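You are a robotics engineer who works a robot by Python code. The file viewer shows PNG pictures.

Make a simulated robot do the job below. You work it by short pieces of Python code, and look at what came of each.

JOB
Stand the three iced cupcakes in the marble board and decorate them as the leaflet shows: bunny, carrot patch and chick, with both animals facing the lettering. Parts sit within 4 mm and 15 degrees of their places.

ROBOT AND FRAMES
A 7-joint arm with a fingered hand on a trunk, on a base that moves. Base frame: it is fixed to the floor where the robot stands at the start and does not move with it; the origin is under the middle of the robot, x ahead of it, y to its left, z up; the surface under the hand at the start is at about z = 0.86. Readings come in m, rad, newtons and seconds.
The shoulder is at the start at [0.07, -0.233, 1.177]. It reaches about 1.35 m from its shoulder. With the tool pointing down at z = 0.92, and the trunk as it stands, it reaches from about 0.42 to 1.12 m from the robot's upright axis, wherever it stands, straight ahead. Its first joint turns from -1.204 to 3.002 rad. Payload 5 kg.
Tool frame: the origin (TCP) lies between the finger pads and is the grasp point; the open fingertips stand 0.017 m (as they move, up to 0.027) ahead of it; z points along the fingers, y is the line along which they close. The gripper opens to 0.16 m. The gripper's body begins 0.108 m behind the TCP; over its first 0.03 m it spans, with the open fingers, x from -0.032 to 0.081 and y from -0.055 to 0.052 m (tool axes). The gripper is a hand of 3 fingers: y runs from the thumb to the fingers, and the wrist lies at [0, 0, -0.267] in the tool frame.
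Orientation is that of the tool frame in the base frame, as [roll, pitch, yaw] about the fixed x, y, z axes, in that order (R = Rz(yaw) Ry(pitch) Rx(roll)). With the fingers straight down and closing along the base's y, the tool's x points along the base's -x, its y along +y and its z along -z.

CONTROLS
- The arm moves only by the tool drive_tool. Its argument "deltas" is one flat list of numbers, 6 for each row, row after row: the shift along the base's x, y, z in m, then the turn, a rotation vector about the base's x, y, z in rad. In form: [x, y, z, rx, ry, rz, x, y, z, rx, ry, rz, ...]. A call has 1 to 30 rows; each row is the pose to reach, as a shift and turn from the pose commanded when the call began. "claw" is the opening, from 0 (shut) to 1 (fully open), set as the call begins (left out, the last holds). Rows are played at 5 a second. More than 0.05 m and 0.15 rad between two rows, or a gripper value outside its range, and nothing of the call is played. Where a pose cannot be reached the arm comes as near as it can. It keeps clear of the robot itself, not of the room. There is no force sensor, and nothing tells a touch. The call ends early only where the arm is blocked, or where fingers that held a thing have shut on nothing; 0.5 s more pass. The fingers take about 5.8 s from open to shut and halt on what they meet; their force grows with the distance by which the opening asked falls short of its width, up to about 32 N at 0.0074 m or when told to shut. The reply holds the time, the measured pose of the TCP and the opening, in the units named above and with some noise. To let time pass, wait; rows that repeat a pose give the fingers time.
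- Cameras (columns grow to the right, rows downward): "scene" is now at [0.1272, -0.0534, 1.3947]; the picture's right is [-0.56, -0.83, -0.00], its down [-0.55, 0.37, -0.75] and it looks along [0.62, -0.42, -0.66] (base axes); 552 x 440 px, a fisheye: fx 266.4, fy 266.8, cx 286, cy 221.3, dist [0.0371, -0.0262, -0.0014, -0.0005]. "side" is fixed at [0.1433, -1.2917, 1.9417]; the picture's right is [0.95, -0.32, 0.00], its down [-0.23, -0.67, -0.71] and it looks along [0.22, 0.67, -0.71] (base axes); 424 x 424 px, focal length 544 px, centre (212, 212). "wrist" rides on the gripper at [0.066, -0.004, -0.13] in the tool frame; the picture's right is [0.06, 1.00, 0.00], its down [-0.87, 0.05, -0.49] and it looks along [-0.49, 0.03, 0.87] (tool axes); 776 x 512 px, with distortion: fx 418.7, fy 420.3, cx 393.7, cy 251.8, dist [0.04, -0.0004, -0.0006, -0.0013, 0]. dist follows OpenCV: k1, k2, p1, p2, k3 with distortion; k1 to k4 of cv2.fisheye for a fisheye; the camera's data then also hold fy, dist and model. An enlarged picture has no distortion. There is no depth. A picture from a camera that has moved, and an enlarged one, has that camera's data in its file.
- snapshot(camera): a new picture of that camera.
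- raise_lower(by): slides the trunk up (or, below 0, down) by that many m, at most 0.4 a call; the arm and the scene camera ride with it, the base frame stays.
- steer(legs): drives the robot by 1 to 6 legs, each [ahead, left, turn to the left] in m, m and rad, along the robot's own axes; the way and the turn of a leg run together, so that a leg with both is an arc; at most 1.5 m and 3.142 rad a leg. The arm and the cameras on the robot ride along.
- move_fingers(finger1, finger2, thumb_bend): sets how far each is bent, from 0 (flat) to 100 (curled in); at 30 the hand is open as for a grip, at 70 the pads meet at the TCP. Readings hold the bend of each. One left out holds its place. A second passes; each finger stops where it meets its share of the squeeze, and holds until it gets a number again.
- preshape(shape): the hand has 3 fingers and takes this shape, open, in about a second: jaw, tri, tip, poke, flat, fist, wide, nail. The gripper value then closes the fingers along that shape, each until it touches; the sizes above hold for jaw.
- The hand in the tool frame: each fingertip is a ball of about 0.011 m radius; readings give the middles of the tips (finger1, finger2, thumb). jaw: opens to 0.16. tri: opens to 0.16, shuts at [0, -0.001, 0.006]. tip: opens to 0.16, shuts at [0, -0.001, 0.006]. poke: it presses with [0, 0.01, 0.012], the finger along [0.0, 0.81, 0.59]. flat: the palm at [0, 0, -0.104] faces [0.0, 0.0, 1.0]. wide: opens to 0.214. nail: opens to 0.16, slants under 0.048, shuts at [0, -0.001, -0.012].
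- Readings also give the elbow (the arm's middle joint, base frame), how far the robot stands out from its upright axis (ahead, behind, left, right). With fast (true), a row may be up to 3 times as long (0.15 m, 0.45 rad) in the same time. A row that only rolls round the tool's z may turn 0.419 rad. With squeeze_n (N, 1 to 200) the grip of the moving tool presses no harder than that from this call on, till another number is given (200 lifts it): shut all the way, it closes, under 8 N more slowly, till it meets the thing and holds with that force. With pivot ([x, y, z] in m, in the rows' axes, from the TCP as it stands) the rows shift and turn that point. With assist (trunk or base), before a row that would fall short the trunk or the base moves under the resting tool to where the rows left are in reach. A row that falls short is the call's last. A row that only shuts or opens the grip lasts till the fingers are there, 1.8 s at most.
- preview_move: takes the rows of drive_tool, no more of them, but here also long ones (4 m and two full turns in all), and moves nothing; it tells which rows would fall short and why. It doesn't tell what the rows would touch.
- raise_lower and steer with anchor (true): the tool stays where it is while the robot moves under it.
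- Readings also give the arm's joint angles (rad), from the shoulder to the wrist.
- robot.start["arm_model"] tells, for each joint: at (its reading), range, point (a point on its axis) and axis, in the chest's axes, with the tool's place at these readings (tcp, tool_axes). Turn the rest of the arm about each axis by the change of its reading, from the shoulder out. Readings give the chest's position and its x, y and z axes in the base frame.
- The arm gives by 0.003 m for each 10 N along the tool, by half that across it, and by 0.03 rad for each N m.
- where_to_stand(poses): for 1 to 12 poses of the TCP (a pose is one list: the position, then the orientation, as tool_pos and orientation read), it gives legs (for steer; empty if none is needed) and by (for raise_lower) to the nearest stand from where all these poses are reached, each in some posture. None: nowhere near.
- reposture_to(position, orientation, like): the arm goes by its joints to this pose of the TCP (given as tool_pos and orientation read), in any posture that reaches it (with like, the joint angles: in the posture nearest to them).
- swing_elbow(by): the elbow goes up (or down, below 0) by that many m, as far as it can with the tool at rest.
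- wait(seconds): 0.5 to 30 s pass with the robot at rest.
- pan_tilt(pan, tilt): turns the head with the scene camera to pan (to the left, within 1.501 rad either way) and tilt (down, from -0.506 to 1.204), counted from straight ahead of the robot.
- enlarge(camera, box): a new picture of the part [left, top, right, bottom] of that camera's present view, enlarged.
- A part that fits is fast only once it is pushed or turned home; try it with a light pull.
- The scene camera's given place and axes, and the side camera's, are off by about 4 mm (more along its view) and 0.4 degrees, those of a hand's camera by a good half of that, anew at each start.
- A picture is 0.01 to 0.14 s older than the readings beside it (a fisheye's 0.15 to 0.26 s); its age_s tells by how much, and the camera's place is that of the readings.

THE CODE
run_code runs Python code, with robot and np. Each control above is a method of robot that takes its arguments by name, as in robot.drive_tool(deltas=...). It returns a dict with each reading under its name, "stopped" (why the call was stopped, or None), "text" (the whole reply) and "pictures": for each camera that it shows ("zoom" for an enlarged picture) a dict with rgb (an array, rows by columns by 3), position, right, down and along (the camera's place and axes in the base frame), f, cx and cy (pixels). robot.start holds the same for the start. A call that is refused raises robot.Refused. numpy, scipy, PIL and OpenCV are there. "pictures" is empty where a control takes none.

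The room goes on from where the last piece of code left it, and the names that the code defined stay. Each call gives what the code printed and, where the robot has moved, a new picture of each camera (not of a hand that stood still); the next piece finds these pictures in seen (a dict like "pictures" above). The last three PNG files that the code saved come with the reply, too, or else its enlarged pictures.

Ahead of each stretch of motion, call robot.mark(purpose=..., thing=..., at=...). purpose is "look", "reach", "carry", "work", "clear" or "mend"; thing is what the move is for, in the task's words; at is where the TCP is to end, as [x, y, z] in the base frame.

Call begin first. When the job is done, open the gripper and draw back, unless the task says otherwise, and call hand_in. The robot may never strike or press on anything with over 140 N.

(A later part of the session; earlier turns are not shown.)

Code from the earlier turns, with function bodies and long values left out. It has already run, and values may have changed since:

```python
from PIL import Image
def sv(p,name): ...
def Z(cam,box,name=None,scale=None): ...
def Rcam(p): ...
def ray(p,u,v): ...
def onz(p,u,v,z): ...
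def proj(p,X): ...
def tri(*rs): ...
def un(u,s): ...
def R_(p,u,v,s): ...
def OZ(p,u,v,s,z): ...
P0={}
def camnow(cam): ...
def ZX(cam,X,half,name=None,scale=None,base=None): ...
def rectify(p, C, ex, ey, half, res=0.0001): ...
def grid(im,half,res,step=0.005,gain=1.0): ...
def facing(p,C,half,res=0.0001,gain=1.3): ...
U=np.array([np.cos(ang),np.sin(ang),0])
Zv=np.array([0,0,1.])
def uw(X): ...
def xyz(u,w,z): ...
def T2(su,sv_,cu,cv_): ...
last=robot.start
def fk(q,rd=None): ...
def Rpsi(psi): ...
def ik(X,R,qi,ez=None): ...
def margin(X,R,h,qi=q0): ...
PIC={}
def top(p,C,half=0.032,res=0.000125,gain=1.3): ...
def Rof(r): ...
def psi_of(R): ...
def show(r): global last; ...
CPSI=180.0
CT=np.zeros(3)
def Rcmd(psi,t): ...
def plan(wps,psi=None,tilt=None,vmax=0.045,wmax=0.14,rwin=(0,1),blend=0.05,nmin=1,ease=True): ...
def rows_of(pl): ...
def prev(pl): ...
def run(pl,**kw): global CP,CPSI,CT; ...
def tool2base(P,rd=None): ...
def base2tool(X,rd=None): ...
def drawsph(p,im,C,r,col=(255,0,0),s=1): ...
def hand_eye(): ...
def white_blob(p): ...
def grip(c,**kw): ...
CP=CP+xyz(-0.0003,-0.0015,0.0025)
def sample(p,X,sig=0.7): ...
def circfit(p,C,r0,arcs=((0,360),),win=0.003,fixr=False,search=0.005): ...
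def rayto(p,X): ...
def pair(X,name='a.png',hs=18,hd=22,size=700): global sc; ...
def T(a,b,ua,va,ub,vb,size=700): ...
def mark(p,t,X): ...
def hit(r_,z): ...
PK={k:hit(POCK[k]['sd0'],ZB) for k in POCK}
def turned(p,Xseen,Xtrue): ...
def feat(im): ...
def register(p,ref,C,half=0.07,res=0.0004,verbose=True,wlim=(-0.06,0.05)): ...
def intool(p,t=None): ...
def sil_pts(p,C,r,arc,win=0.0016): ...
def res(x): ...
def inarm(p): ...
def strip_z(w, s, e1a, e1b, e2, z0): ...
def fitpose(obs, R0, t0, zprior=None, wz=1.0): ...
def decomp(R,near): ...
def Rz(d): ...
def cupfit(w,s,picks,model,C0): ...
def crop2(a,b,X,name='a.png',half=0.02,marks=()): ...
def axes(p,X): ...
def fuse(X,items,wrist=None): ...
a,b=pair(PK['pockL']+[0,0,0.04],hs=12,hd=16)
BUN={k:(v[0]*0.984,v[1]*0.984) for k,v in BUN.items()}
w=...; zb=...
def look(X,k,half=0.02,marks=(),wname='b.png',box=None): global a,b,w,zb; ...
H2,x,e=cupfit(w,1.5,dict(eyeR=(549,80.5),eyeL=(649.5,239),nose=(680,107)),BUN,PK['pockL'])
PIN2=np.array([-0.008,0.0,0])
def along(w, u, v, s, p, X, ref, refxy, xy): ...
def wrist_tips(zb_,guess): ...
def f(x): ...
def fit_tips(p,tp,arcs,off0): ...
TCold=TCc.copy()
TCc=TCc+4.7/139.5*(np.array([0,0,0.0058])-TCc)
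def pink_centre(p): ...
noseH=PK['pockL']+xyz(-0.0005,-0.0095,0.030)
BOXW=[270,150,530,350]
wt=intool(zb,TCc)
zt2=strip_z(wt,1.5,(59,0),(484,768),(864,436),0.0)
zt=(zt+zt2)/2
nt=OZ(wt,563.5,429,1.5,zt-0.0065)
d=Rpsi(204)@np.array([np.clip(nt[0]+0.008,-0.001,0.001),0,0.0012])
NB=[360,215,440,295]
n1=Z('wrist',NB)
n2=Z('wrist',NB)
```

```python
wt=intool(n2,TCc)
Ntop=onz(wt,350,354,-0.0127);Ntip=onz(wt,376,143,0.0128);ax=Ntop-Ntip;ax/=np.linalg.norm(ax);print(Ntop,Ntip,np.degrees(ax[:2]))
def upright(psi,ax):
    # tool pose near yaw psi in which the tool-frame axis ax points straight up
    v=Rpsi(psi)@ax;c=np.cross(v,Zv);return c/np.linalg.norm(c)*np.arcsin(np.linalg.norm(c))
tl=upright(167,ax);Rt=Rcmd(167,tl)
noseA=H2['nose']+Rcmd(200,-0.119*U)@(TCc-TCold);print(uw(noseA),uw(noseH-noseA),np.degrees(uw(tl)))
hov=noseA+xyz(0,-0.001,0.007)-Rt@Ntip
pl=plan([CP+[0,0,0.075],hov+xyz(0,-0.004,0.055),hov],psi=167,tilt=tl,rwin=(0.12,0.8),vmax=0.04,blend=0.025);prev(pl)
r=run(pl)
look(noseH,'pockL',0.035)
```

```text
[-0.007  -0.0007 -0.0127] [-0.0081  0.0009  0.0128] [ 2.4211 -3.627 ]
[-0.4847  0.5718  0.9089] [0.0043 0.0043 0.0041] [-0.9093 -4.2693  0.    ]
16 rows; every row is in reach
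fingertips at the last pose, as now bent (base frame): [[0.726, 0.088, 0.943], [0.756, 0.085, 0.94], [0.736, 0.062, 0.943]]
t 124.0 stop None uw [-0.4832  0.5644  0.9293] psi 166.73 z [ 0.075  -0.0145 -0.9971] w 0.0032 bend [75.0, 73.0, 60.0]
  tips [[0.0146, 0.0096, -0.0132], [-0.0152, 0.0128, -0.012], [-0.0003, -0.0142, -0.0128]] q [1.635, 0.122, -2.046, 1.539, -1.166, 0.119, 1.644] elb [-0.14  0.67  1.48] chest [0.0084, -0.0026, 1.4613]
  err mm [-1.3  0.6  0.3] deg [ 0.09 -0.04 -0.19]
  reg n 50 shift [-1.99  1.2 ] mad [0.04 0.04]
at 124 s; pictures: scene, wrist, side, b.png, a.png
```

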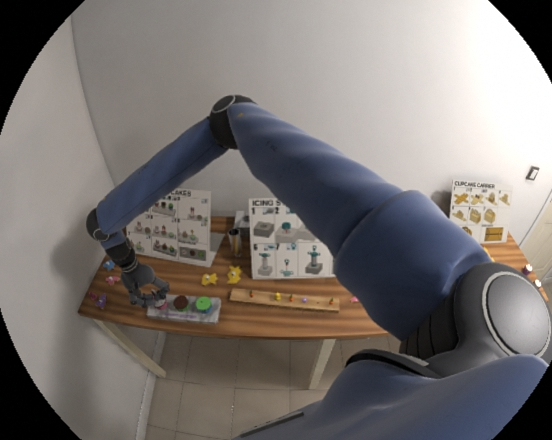

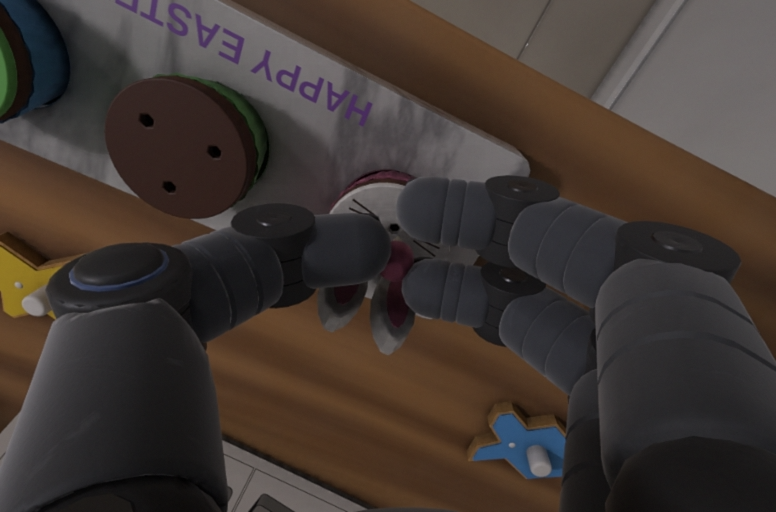

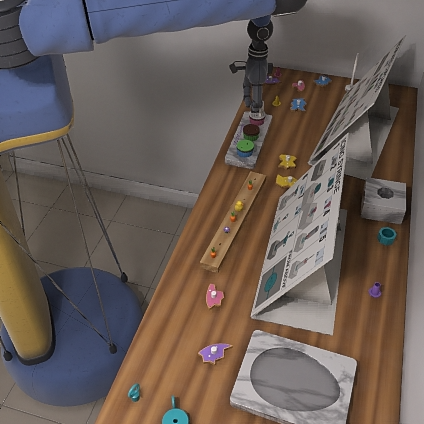

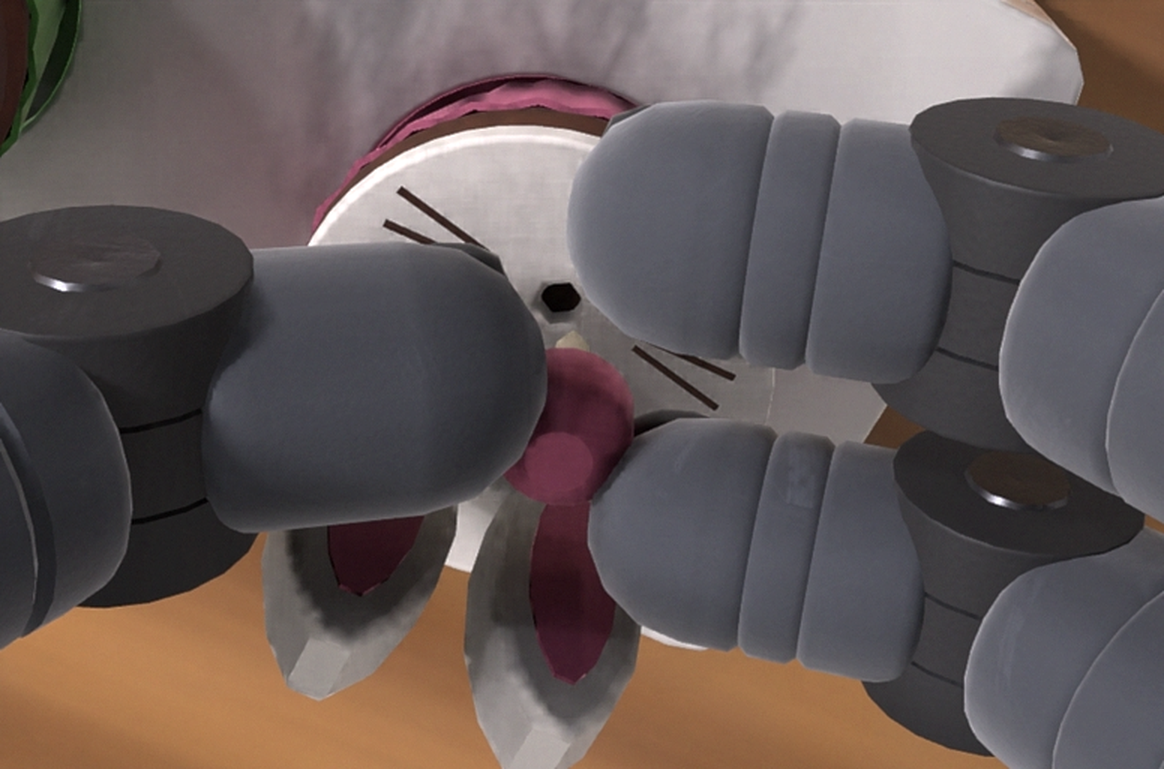

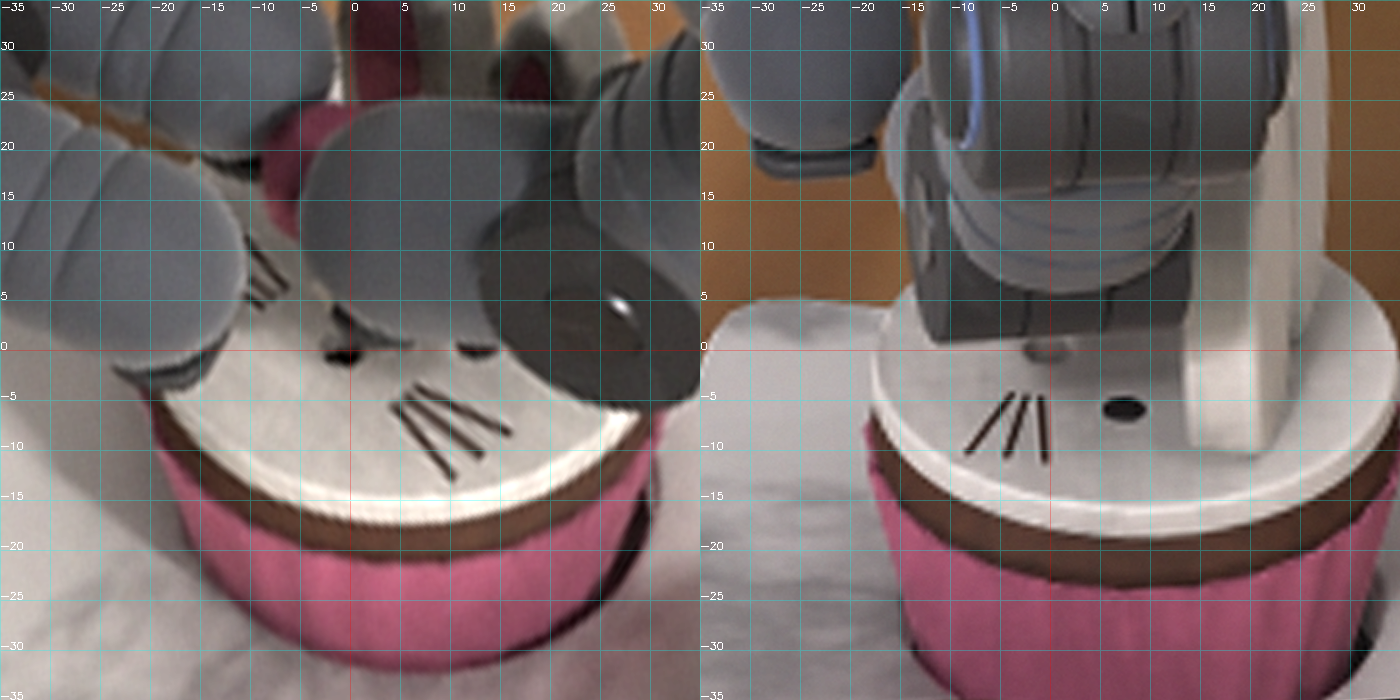

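```python
def hole_by(w,uv,s,Pt,items,X):
    # the hole on its wrist ray, such that tool point Pt is seen at the given offsets from it by the fixed cameras
    o,d=R_(w,*uv,s);Pw=CP+Rof(last)@Pt;A=[];y=[]
    for p,xy,wt_ in items:
        ex,ey,_=axes(p,X)
        for e_,v,k in zip((ex,ey),xy,wt_): A.append(k*(e_@d));y.append(k*(e_@(Pw-o)-v/1000))
    A=np.array(A);y=np.array(y);k=A@y/(A@A);print('  miss',np.round((A*k-y)*1000,2));return o+k*d
Ncen=Ntip+ax*0.019
Hh=hole_by(w,(560,300),1.5,Ncen,[(a,(-1.7,17.5),(1,1))],noseH);tipw=CP+Rof(last)@Ntip
print(uw(Hh),'tip-hole',uw(tipw-Hh)*1000,' by planned height',uw(tipw-OZ(w,560,300,1.5,noseA[2]))*1000)
BW=dict(BUN,wR3=(19.5,-13.5),wR2=(19.5,-9.5),wL1=(-19.5,-5.5),wL2=(-19.5,-9.5))
H3,x,e=cupfit(w,1.5,dict(nose=(560,300),wR3=(399,189),wR2=(385,222),wL1=(717,407),wL2=(734,377)),BW,noseA);print('whiskers',uw(tipw-H3['nose'])*1000,e)
```

```text
miss [-0.14 -0.09]
[-0.4826  0.571   0.9087] tip-hole [-2.0134 -0.1648  7.1387]  by planned height [-2.0303 -0.1102  7.0095]
whiskers [-1.9827  0.2484  5.8748] 0.192483711739945
at 124 s; pictures: none, as the robot has not moved
```

```python
r=run(plan([CP+xyz(0.002,0.0,-0.005)],vmax=0.003))
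look(noseH,'pockL',0.03,box=[340,195,460,305])
```

```text
t 124.6 stop None uw [-0.4807  0.5646  0.9254] psi 166.62 z [ 0.0735 -0.0163 -0.9972] w 0.0032 bend [75.0, 73.0, 60.0]
  tips [[0.0146, 0.0096, -0.0132], [-0.0152, 0.0128, -0.012], [-0.0003, -0.0142, -0.0128]] q [1.63, 0.126, -2.047, 1.539, -1.162, 0.112, 1.642] elb [-0.14  0.67  1.48] chest [0.0086, -0.0029, 1.4613]
  err mm [-0.9  0.8  1.4] deg [-0.    0.05 -0.31]
  reg n 51 shift [-1.92  1.32] mad [0.04 0.04]
at 125 s; pictures: scene, wrist, side, b.png, a.png
```

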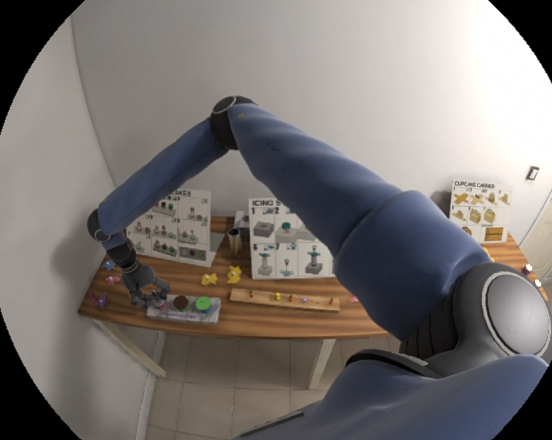

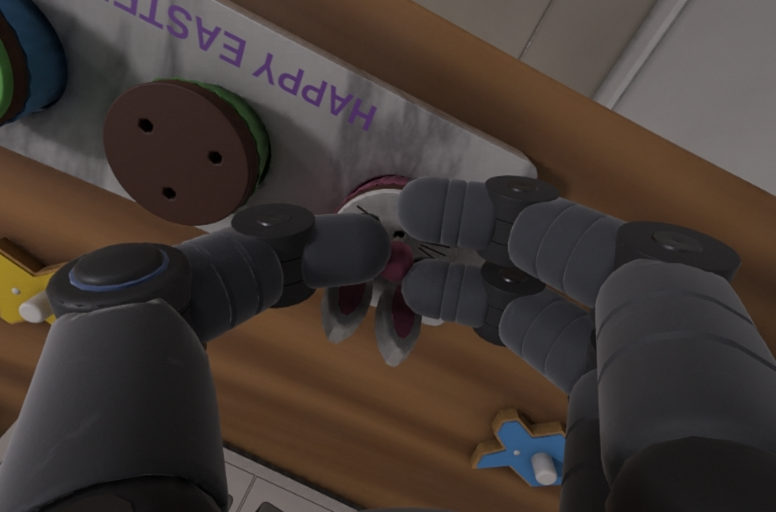

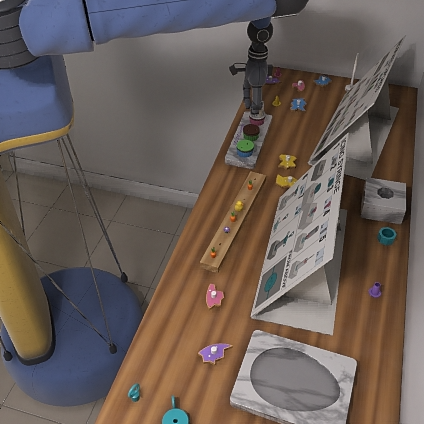

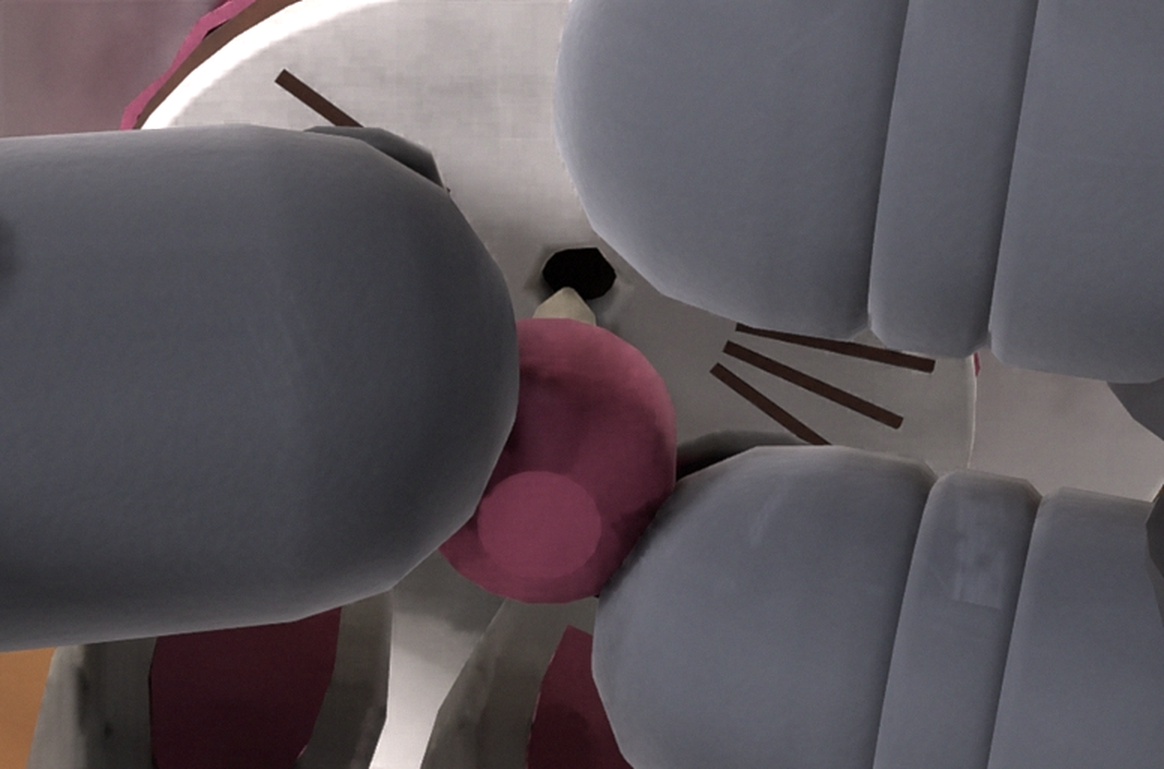

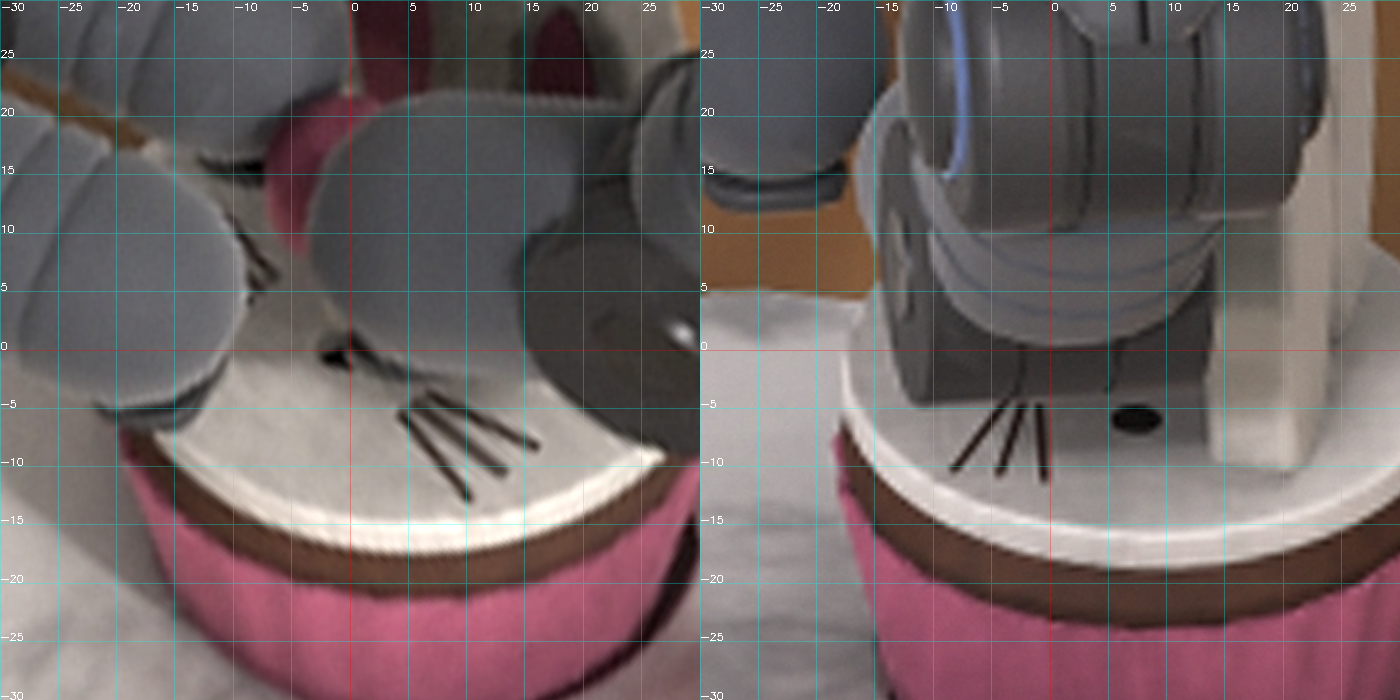

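```python
mark('work','bunny nose',CP+xyz(-0.0004,0,-0.0148))
r=run(plan([CP+xyz(-0.0004,0,-0.002),CP+xyz(-0.0004,0,-0.0148)],vmax=0.004,blend=0.001))
look(noseH,'pockL',0.03,box=[340,195,460,305])
```

```text
t 125.9 stop None uw [-0.4814  0.5636  0.9115] psi 166.62 z [ 0.0719 -0.0148 -0.9973] w 0.0031 bend [75.0, 74.0, 60.0]
  tips [[0.0146, 0.0096, -0.0132], [-0.0152, 0.0128, -0.012], [-0.0003, -0.0142, -0.0128]] q [1.614, 0.117, -2.066, 1.525, -1.141, 0.103, 1.639] elb [-0.14  0.67  1.48] chest [0.0078, -0.0031, 1.4639]
  err mm [-1.2 -0.2  2.3] deg [ 0.08  0.14 -0.31]
  reg n 46 shift [-3.27  2.33] mad [0.09 0.03]
at 126 s; pictures: scene, wrist, side, b.png, a.png
```

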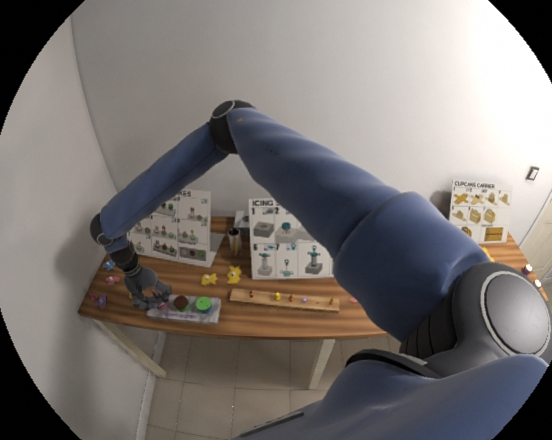

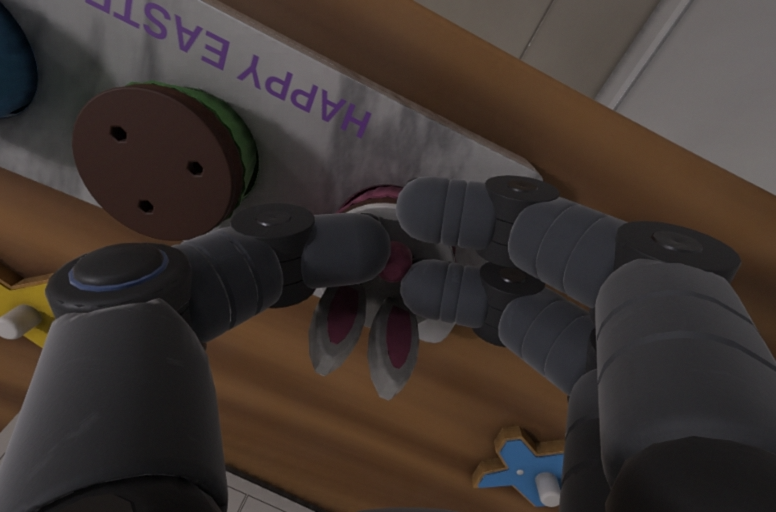

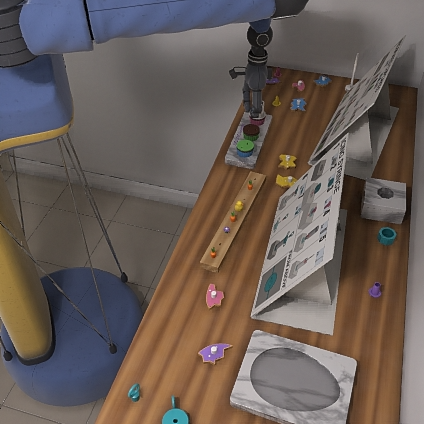

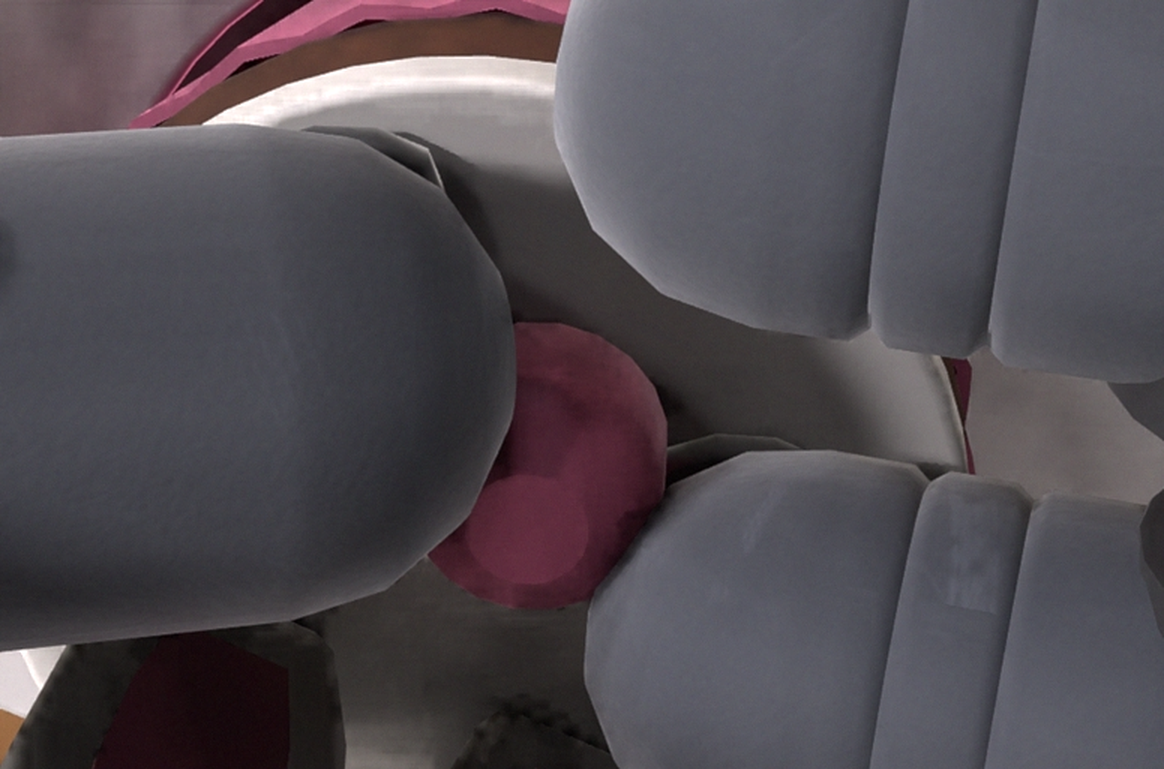

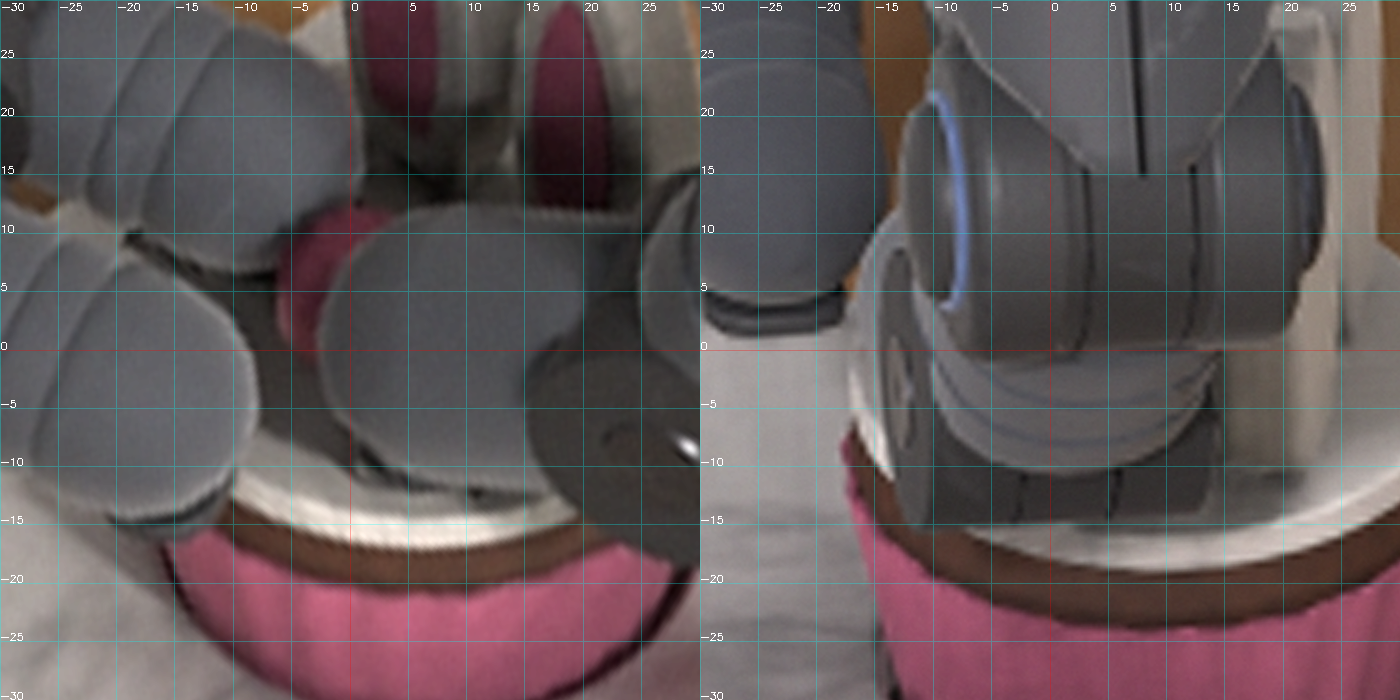

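```python
mark('clear','bunny nose',CP+[0,0,0.06])
r=run([(CP+[0,0,0.0006],CPSI,CT)]*5,claw=0.125)
OFS=xyz(0.0012,0.0042,0);zS=0.8795
C1=P0['car1']-OFS;C1[2]=zS
ps=235.3-66.3
g=C1+[0,0,0.0015]-Rpsi(ps)@PIN2
mark('reach','first carrot',g)
pl=plan([CP+xyz(0,-0.003,0.085),g+[0,0,0.09],g+[0,0,0.024]],psi=ps,tilt=[0,0,0],rwin=(0.2,0.8),vmax=0.045,blend=0.025);prev(pl)
r=run(pl)
look(P0['car1']+[0,0,0.01],None,0.045)
_=pair(PK['pockL']+[0,0,0.04],name='c.png',hs=12,hd=16)
```

```text
t 128.2 stop None uw [-0.4809  0.5638  0.9118] psi 166.79 z [ 0.0693 -0.0135 -0.9975] w 0.0203 bend [71.0, 71.0, 56.0]
  tips [[0.0146, 0.0207, -0.0117], [-0.0153, 0.0192, -0.012], [-0.0005, -0.0218, -0.0134]] q [1.614, 0.119, -2.066, 1.529, -1.14, 0.101, 1.639] elb [-0.14  0.67  1.47] chest [0.0076, -0.0031, 1.4637]
  err mm [-0.7 -0.   2. ] deg [ 0.15  0.29 -0.14]
14 rows; every row is in reach
fingertips at the last pose, as now bent (base frame): [[0.592, -0.21, 0.918], [0.621, -0.216, 0.918], [0.598, -0.255, 0.919]]
t 131.5 stop None uw [-0.151   0.6263  0.9059] psi 168.85 z [ 0.0053 -0.0031 -1.    ] w 0.0197 bend [70.0, 70.0, 56.0]
  tips [[0.0146, 0.0207, -0.0117], [-0.0156, 0.0212, -0.0109], [-0.0005, -0.0218, -0.0134]] q [1.669, 0.726, -2.19, 2.072, -1.047, -0.192, 1.463] elb [0.19 0.75 1.49] chest [0.0064, -0.0068, 1.4643]
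  err mm [ 0.4 -1.6  0.9] deg [-0.18 -0.3  -0.15]
at 131 s; pictures: scene, wrist, side, b.png, a.png, c.png
```

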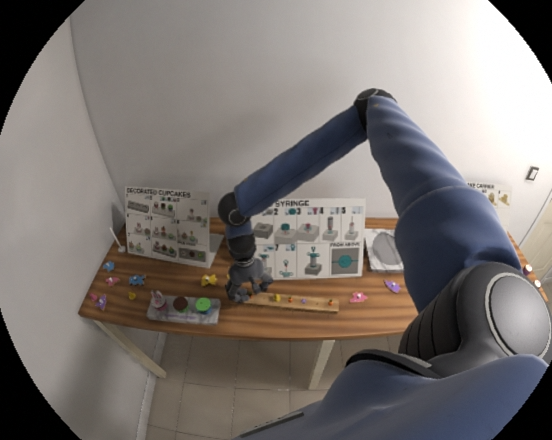

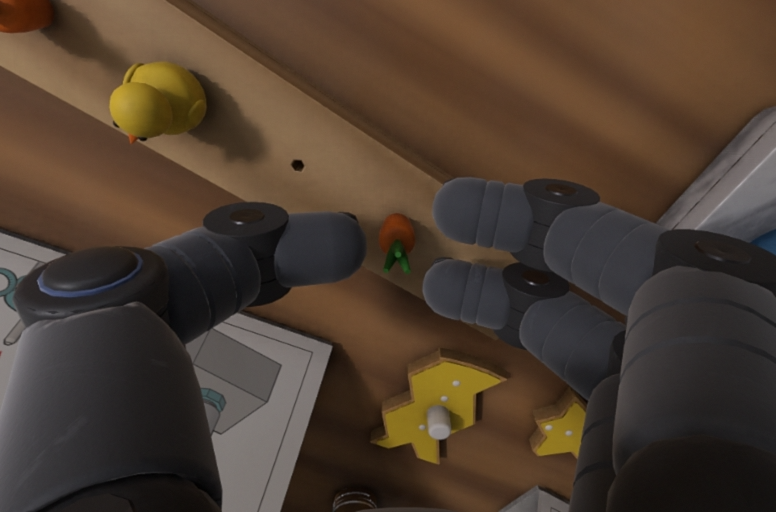

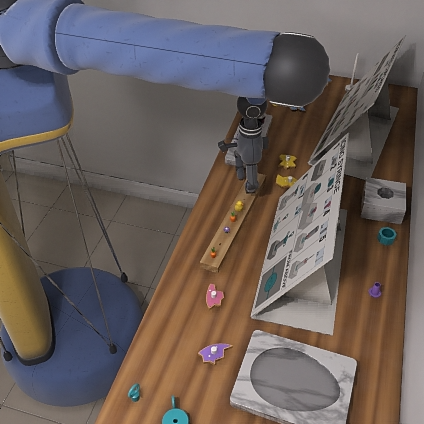

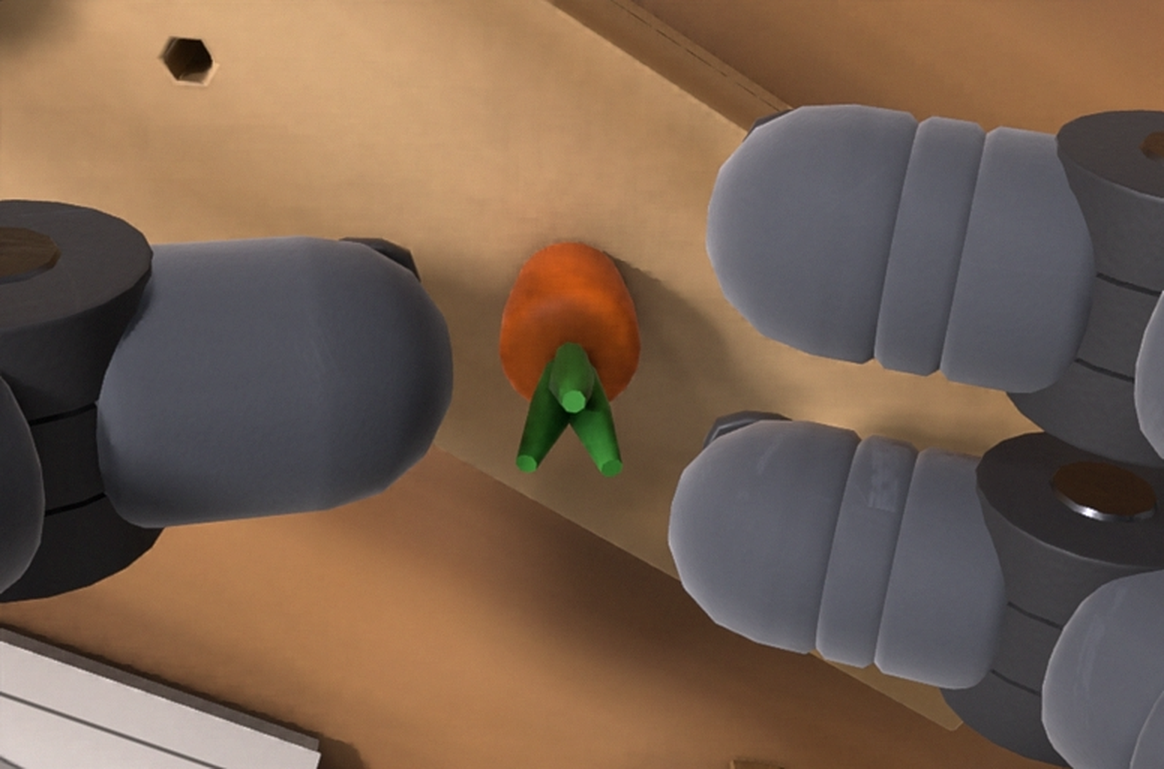

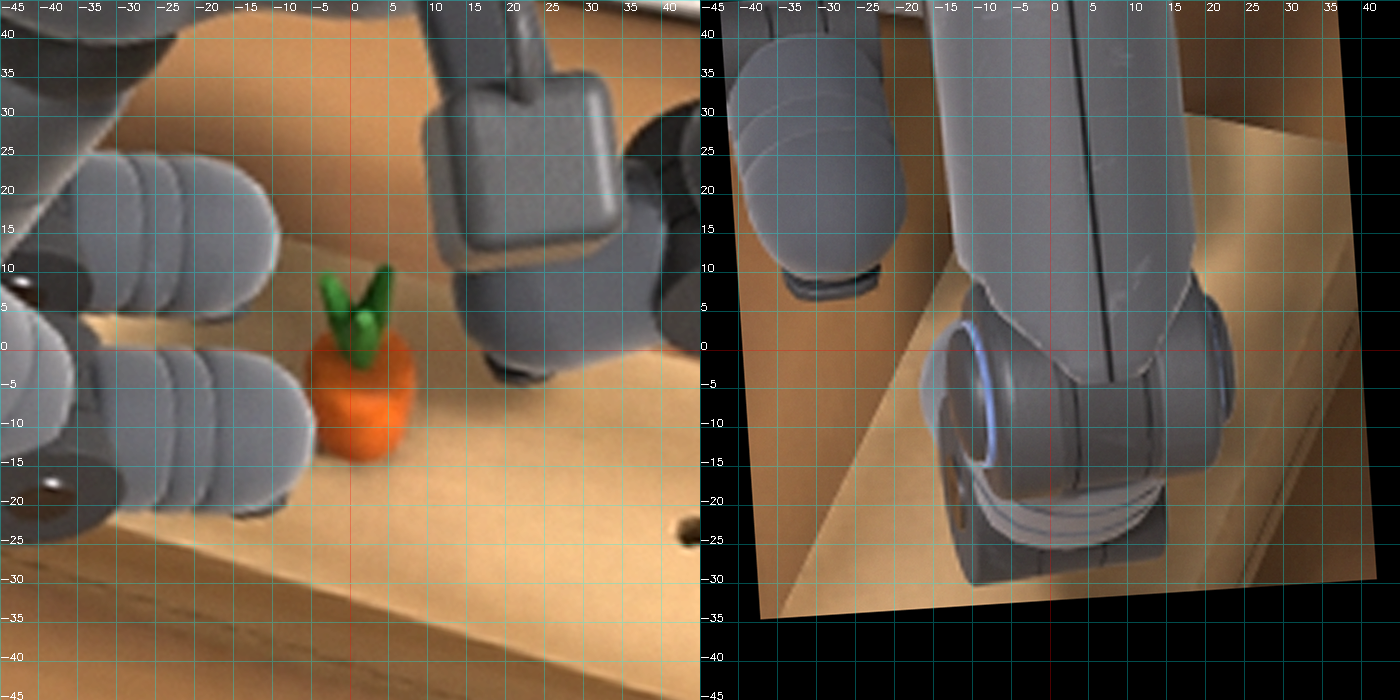

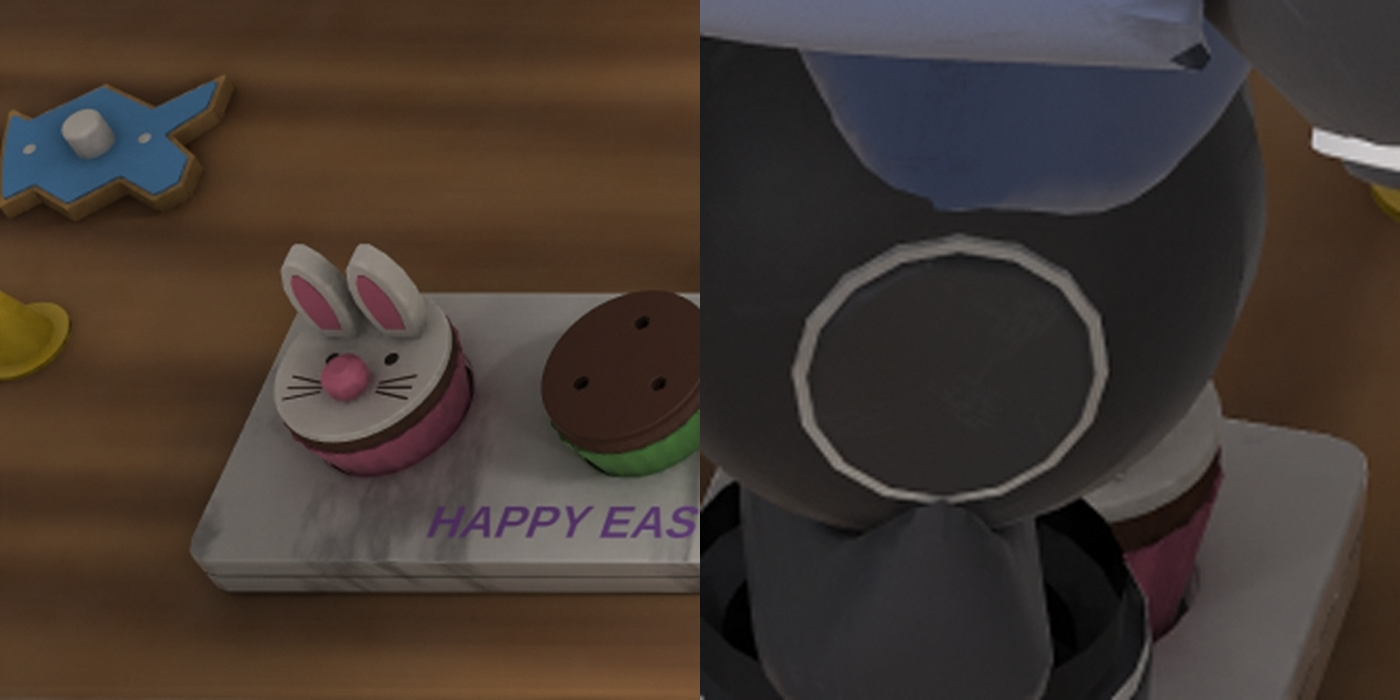

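```python
z2=strip_z(w,1.5,(436,446),(953,731),(553,2),0.88);z2b=strip_z(w,1.5,(436,446),(953,731),(745,130),0.88);print(z2,z2b)
zS=(z2+z2b+2*0.8795)/4
SD=Rz(-6.35)@U
Cr=OZ(w,189,61,1.5,zS)-0.046*SD;print('by spacing',uw(Cr),'planned',uw(C1))
for h in (0.012,0.014,0.016): print('body',h,uw(OZ(w,570,344,1.5,zS+h)))
for h in (0.030,0.032,0.034):
    L=np.array([OZ(w,u,v,1.5,zS+h) for u,v in [(573,401),(526,463),(610,467)]]);print('leaves',h,uw(L.mean(0)),np.linalg.norm(L-L.mean(0),axis=1),[round(np.degrees(np.arctan2(*uw(l-L.mean(0))[1::-1]))) for l in L])
print('base',uw(OZ(w,569,243,1.5,zS)-0.005*Rpsi(CPSI)[:,0]))
```

```text
0.8797664249505335 0.8789184536778126
by spacing [-0.1565  0.6362  0.8794] planned [-0.1546  0.6352  0.8795]
body 0.012 [-0.1556  0.6363  0.8914]
body 0.014 [-0.1551  0.6354  0.8934]
body 0.016 [-0.1546  0.6344  0.8954]
leaves 0.03 [-0.1558  0.637   0.9094] [0.0044 0.0044 0.0044] [-66, 54, 174]
leaves 0.032 [-0.1553  0.6359  0.9114] [0.0044 0.0044 0.0043] [-66, 54, 174]
leaves 0.034 [-0.1547  0.6349  0.9134] [0.0043 0.0043 0.0042] [-66, 54, 174]
base [-0.1549  0.6359  0.8794]
at 131 s; pictures: none, as the robot has not moved
```

```python
C1=xyz(-0.1553,0.6359,zS)
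g=C1+[0,0,0.001]-Rpsi(CPSI)@PIN2
r=run(plan([np.r_[g[:2],CP[2]-0.006],g],vmax=0.008,blend=0.003))
zpre=Z('wrist',BOXW,'c.png',1.5)
r=grip(0,squeeze_n=5)
look(P0['car1']+[0,0,0.005],None,0.04)
```

```text
t 133.2 stop None uw [-0.1516  0.6279  0.8814] psi 168.85 z [ 0.0053 -0.0031 -1.    ] w 0.0198 bend [70.0, 71.0, 56.0]
  tips [[0.0146, 0.0207, -0.0117], [-0.0158, 0.0204, -0.0118], [-0.0005, -0.0218, -0.0134]] q [1.592, 0.738, -2.135, 2.042, -1.07, -0.227, 1.433] elb [0.19 0.75 1.45] chest [0.0064, -0.0059, 1.4631]
  err mm [ 0.5 -0.7  1. ] deg [-0.18 -0.3  -0.15]
t 134.7 stop None uw [-0.1514  0.6283  0.8812] psi 168.85 z [ 0.0053 -0.0031 -1.    ] w 0.0047 bend [75.0, 73.0, 59.0]
  tips [[0.0151, 0.0087, -0.0126], [-0.0157, 0.0128, -0.0125], [0.0001, -0.015, -0.0137]] q [1.592, 0.74, -2.135, 2.042, -1.068, -0.227, 1.431] elb [0.19 0.75 1.45] chest [0.0065, -0.0058, 1.4631]
  err mm [ 0.6 -0.2  0.8] deg [-0.18 -0.3  -0.15]
at 135 s; pictures: scene, wrist, side, c.png, b.png, a.png
```

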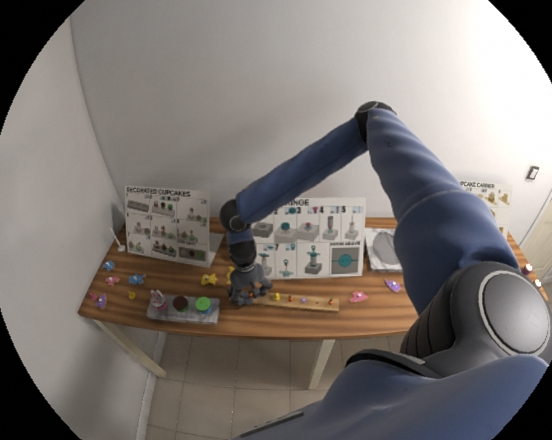

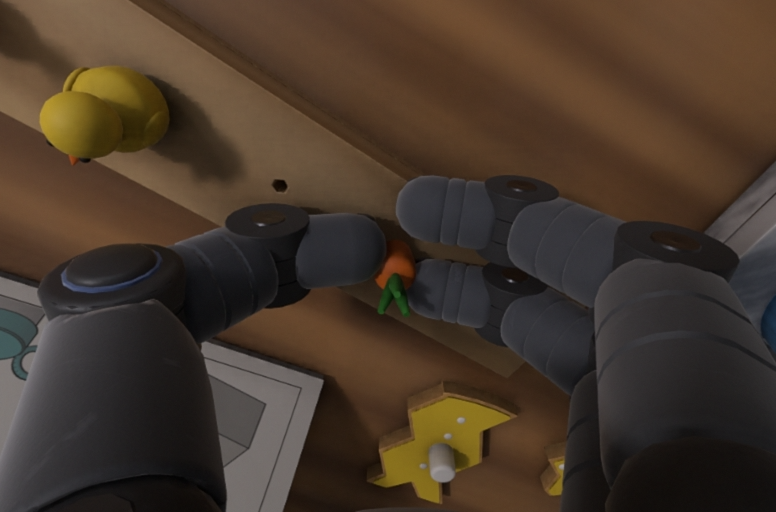

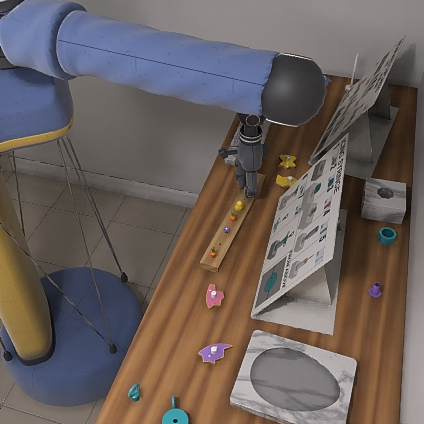

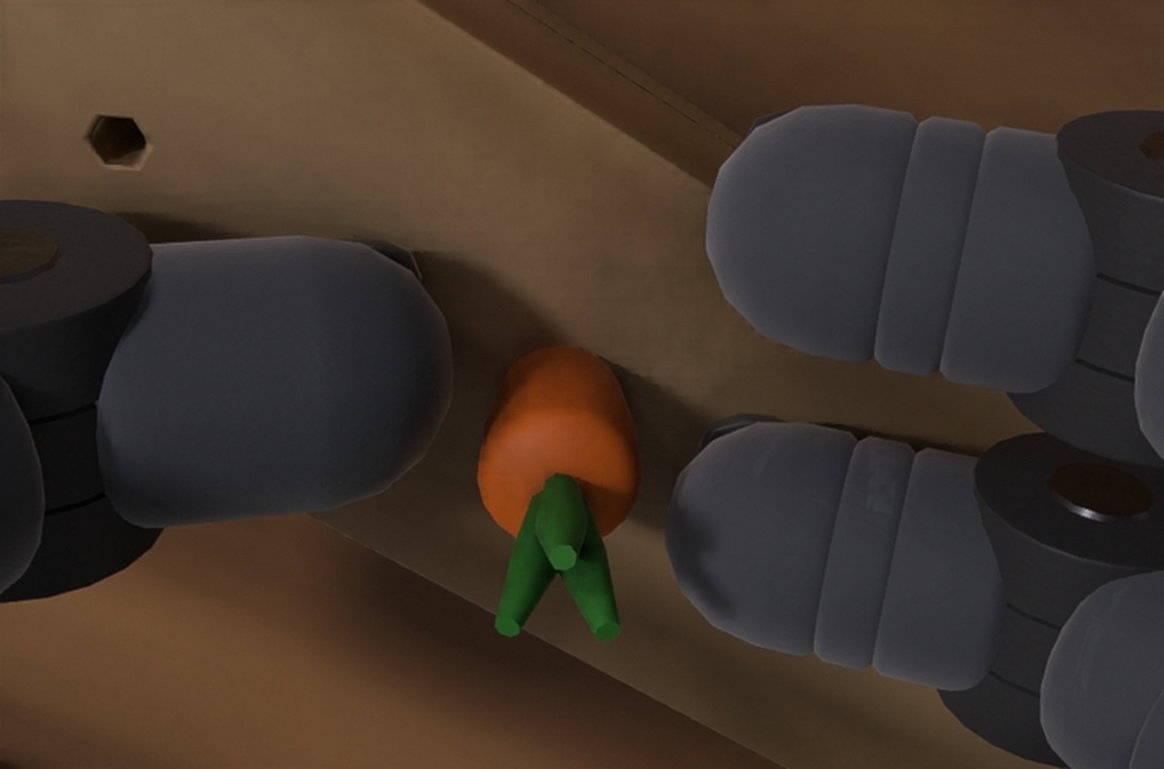

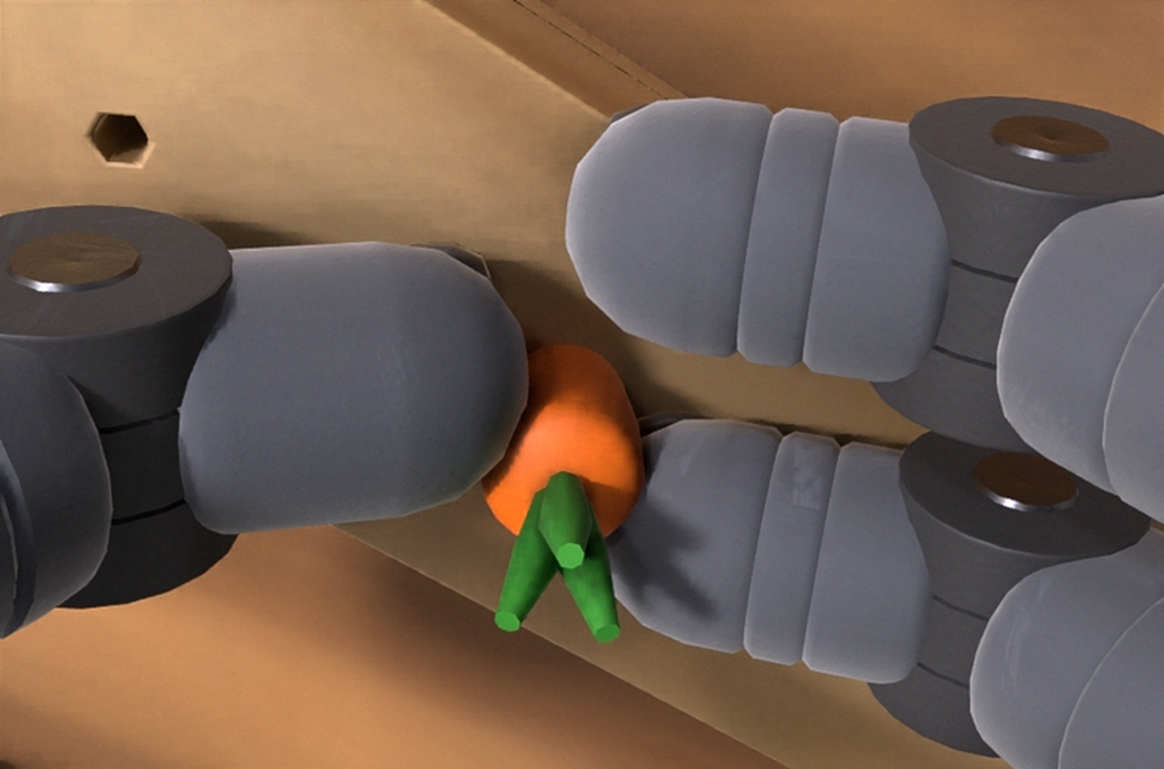

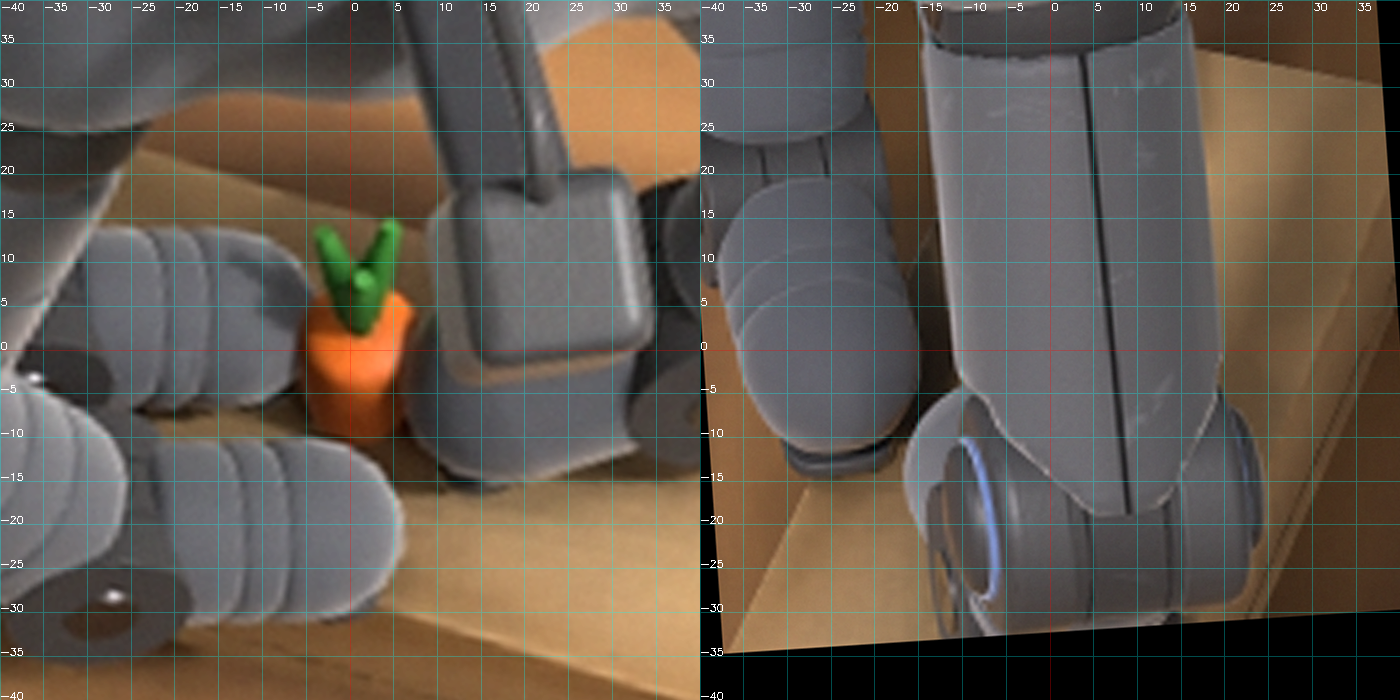

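```python
wt=intool(zb,TCc);zb0=strip_z(wt,1.5,(330,524),(789,768),(607,115),0.0);print(zb0)
OFB=xyz(0.003,0.0048,0.0042)
BR=dict(B=(0,14.3),FL=(-12.38,-7.15),FR=(12.38,-7.15))
HB={k:PK['pockM']+xyz(0.0005+v[0]/1000,-0.0006+v[1]/1000,0.030) for k,v in BR.items()}
ps=238
seat=HB['B']-OFB+[0,0,zb0]-Rpsi(ps)@PIN2
mark('carry','first carrot',seat)
def lift_then(wps,**kw):
    # a gentle straight draw out of the hole, flowing into the carry
    global CP
    C0=CP.copy();pre=[(C0+[0,0,h],CPSI,CT) for h in (0.004,0.011,0.020)]
    CP=pre[-1][0];pl=plan(wps,**kw);CP=C0;return pre+pl
pl=lift_then([CP+[0,0,0.085],seat+[0,0,0.06],seat+[0,0,0.02]],psi=ps,rwin=(0.05,0.8),vmax=0.04,blend=0.025);prev(pl)
r=run(pl)
look(HB['B'],'pockM',0.04)
```

```text
0.0010088584767650177
18 rows; every row is in reach
fingertips at the last pose, as now bent (base frame): [[0.695, -0.026, 0.943], [0.707, 0.002, 0.942], [0.724, -0.026, 0.943]]
t: 136.8
tool_pos: [0.6311, -0.1791, 0.9673]
orientation: [3.141, -0.007, -2.851]
grip_width: 0.0
shape: nail
bend: [76.0, 76.0, 84.0]
fingertips: [[0.0149, 0.0059, -0.0123], [-0.0143, 0.0075, -0.0122], [0.0, -0.0096, -0.0136]]
joint angles: [1.728, 0.648, -2.098, 2.065, -1.136, -0.086, 1.072]
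elbow: [0.5316, -0.5461, 1.5157]
joints allow a turn about the tool's z of: [1.92, -4.189]
trunk travel left (down, up): [-0.851, 0.089]
robot x, y, heading: [0.0019, 0.0016, -0.003]
stands out: [0.704, 0.28, 0.28, 0.645]
chest position: [0.0083, -0.0026, 1.4601]
chest axes: [[1.0, -0.0008, -0.0053], [0.0008, 1.0, 0.0027], [0.0053, -0.0027, 1.0]]
head pan, tilt: [-0.6, 0.716]
stopped in row 9: the held thing left the tool; the commanded pose is now the measured one
t 136.8 stop stopped in row 9: the held thing left the tool; the commanded pose is now the measured one uw [-0.212   0.6208  0.9673] psi 196.65 z [ 0.0051 -0.0048 -1.    ] w 0.0 bend [76.0, 76.0, 84.0]
  tips [[0.0149, 0.0059, -0.0123], [-0.0143, 0.0075, -0.0122], [0.0, -0.0096, -0.0136]] q [1.728, 0.648, -2.098, 2.065, -1.136, -0.086, 1.072] elb [0.15 0.75 1.52] chest [0.0083, -0.0026, 1.4601]
  err mm [177.7  26.1  37.5] deg [ -0.16  -0.38 -41.35]
  reg n 78 shift [-1.53  1.75] mad [0.09 0.03]
at 137 s; pictures: scene, wrist, side, b.png, a.png
```

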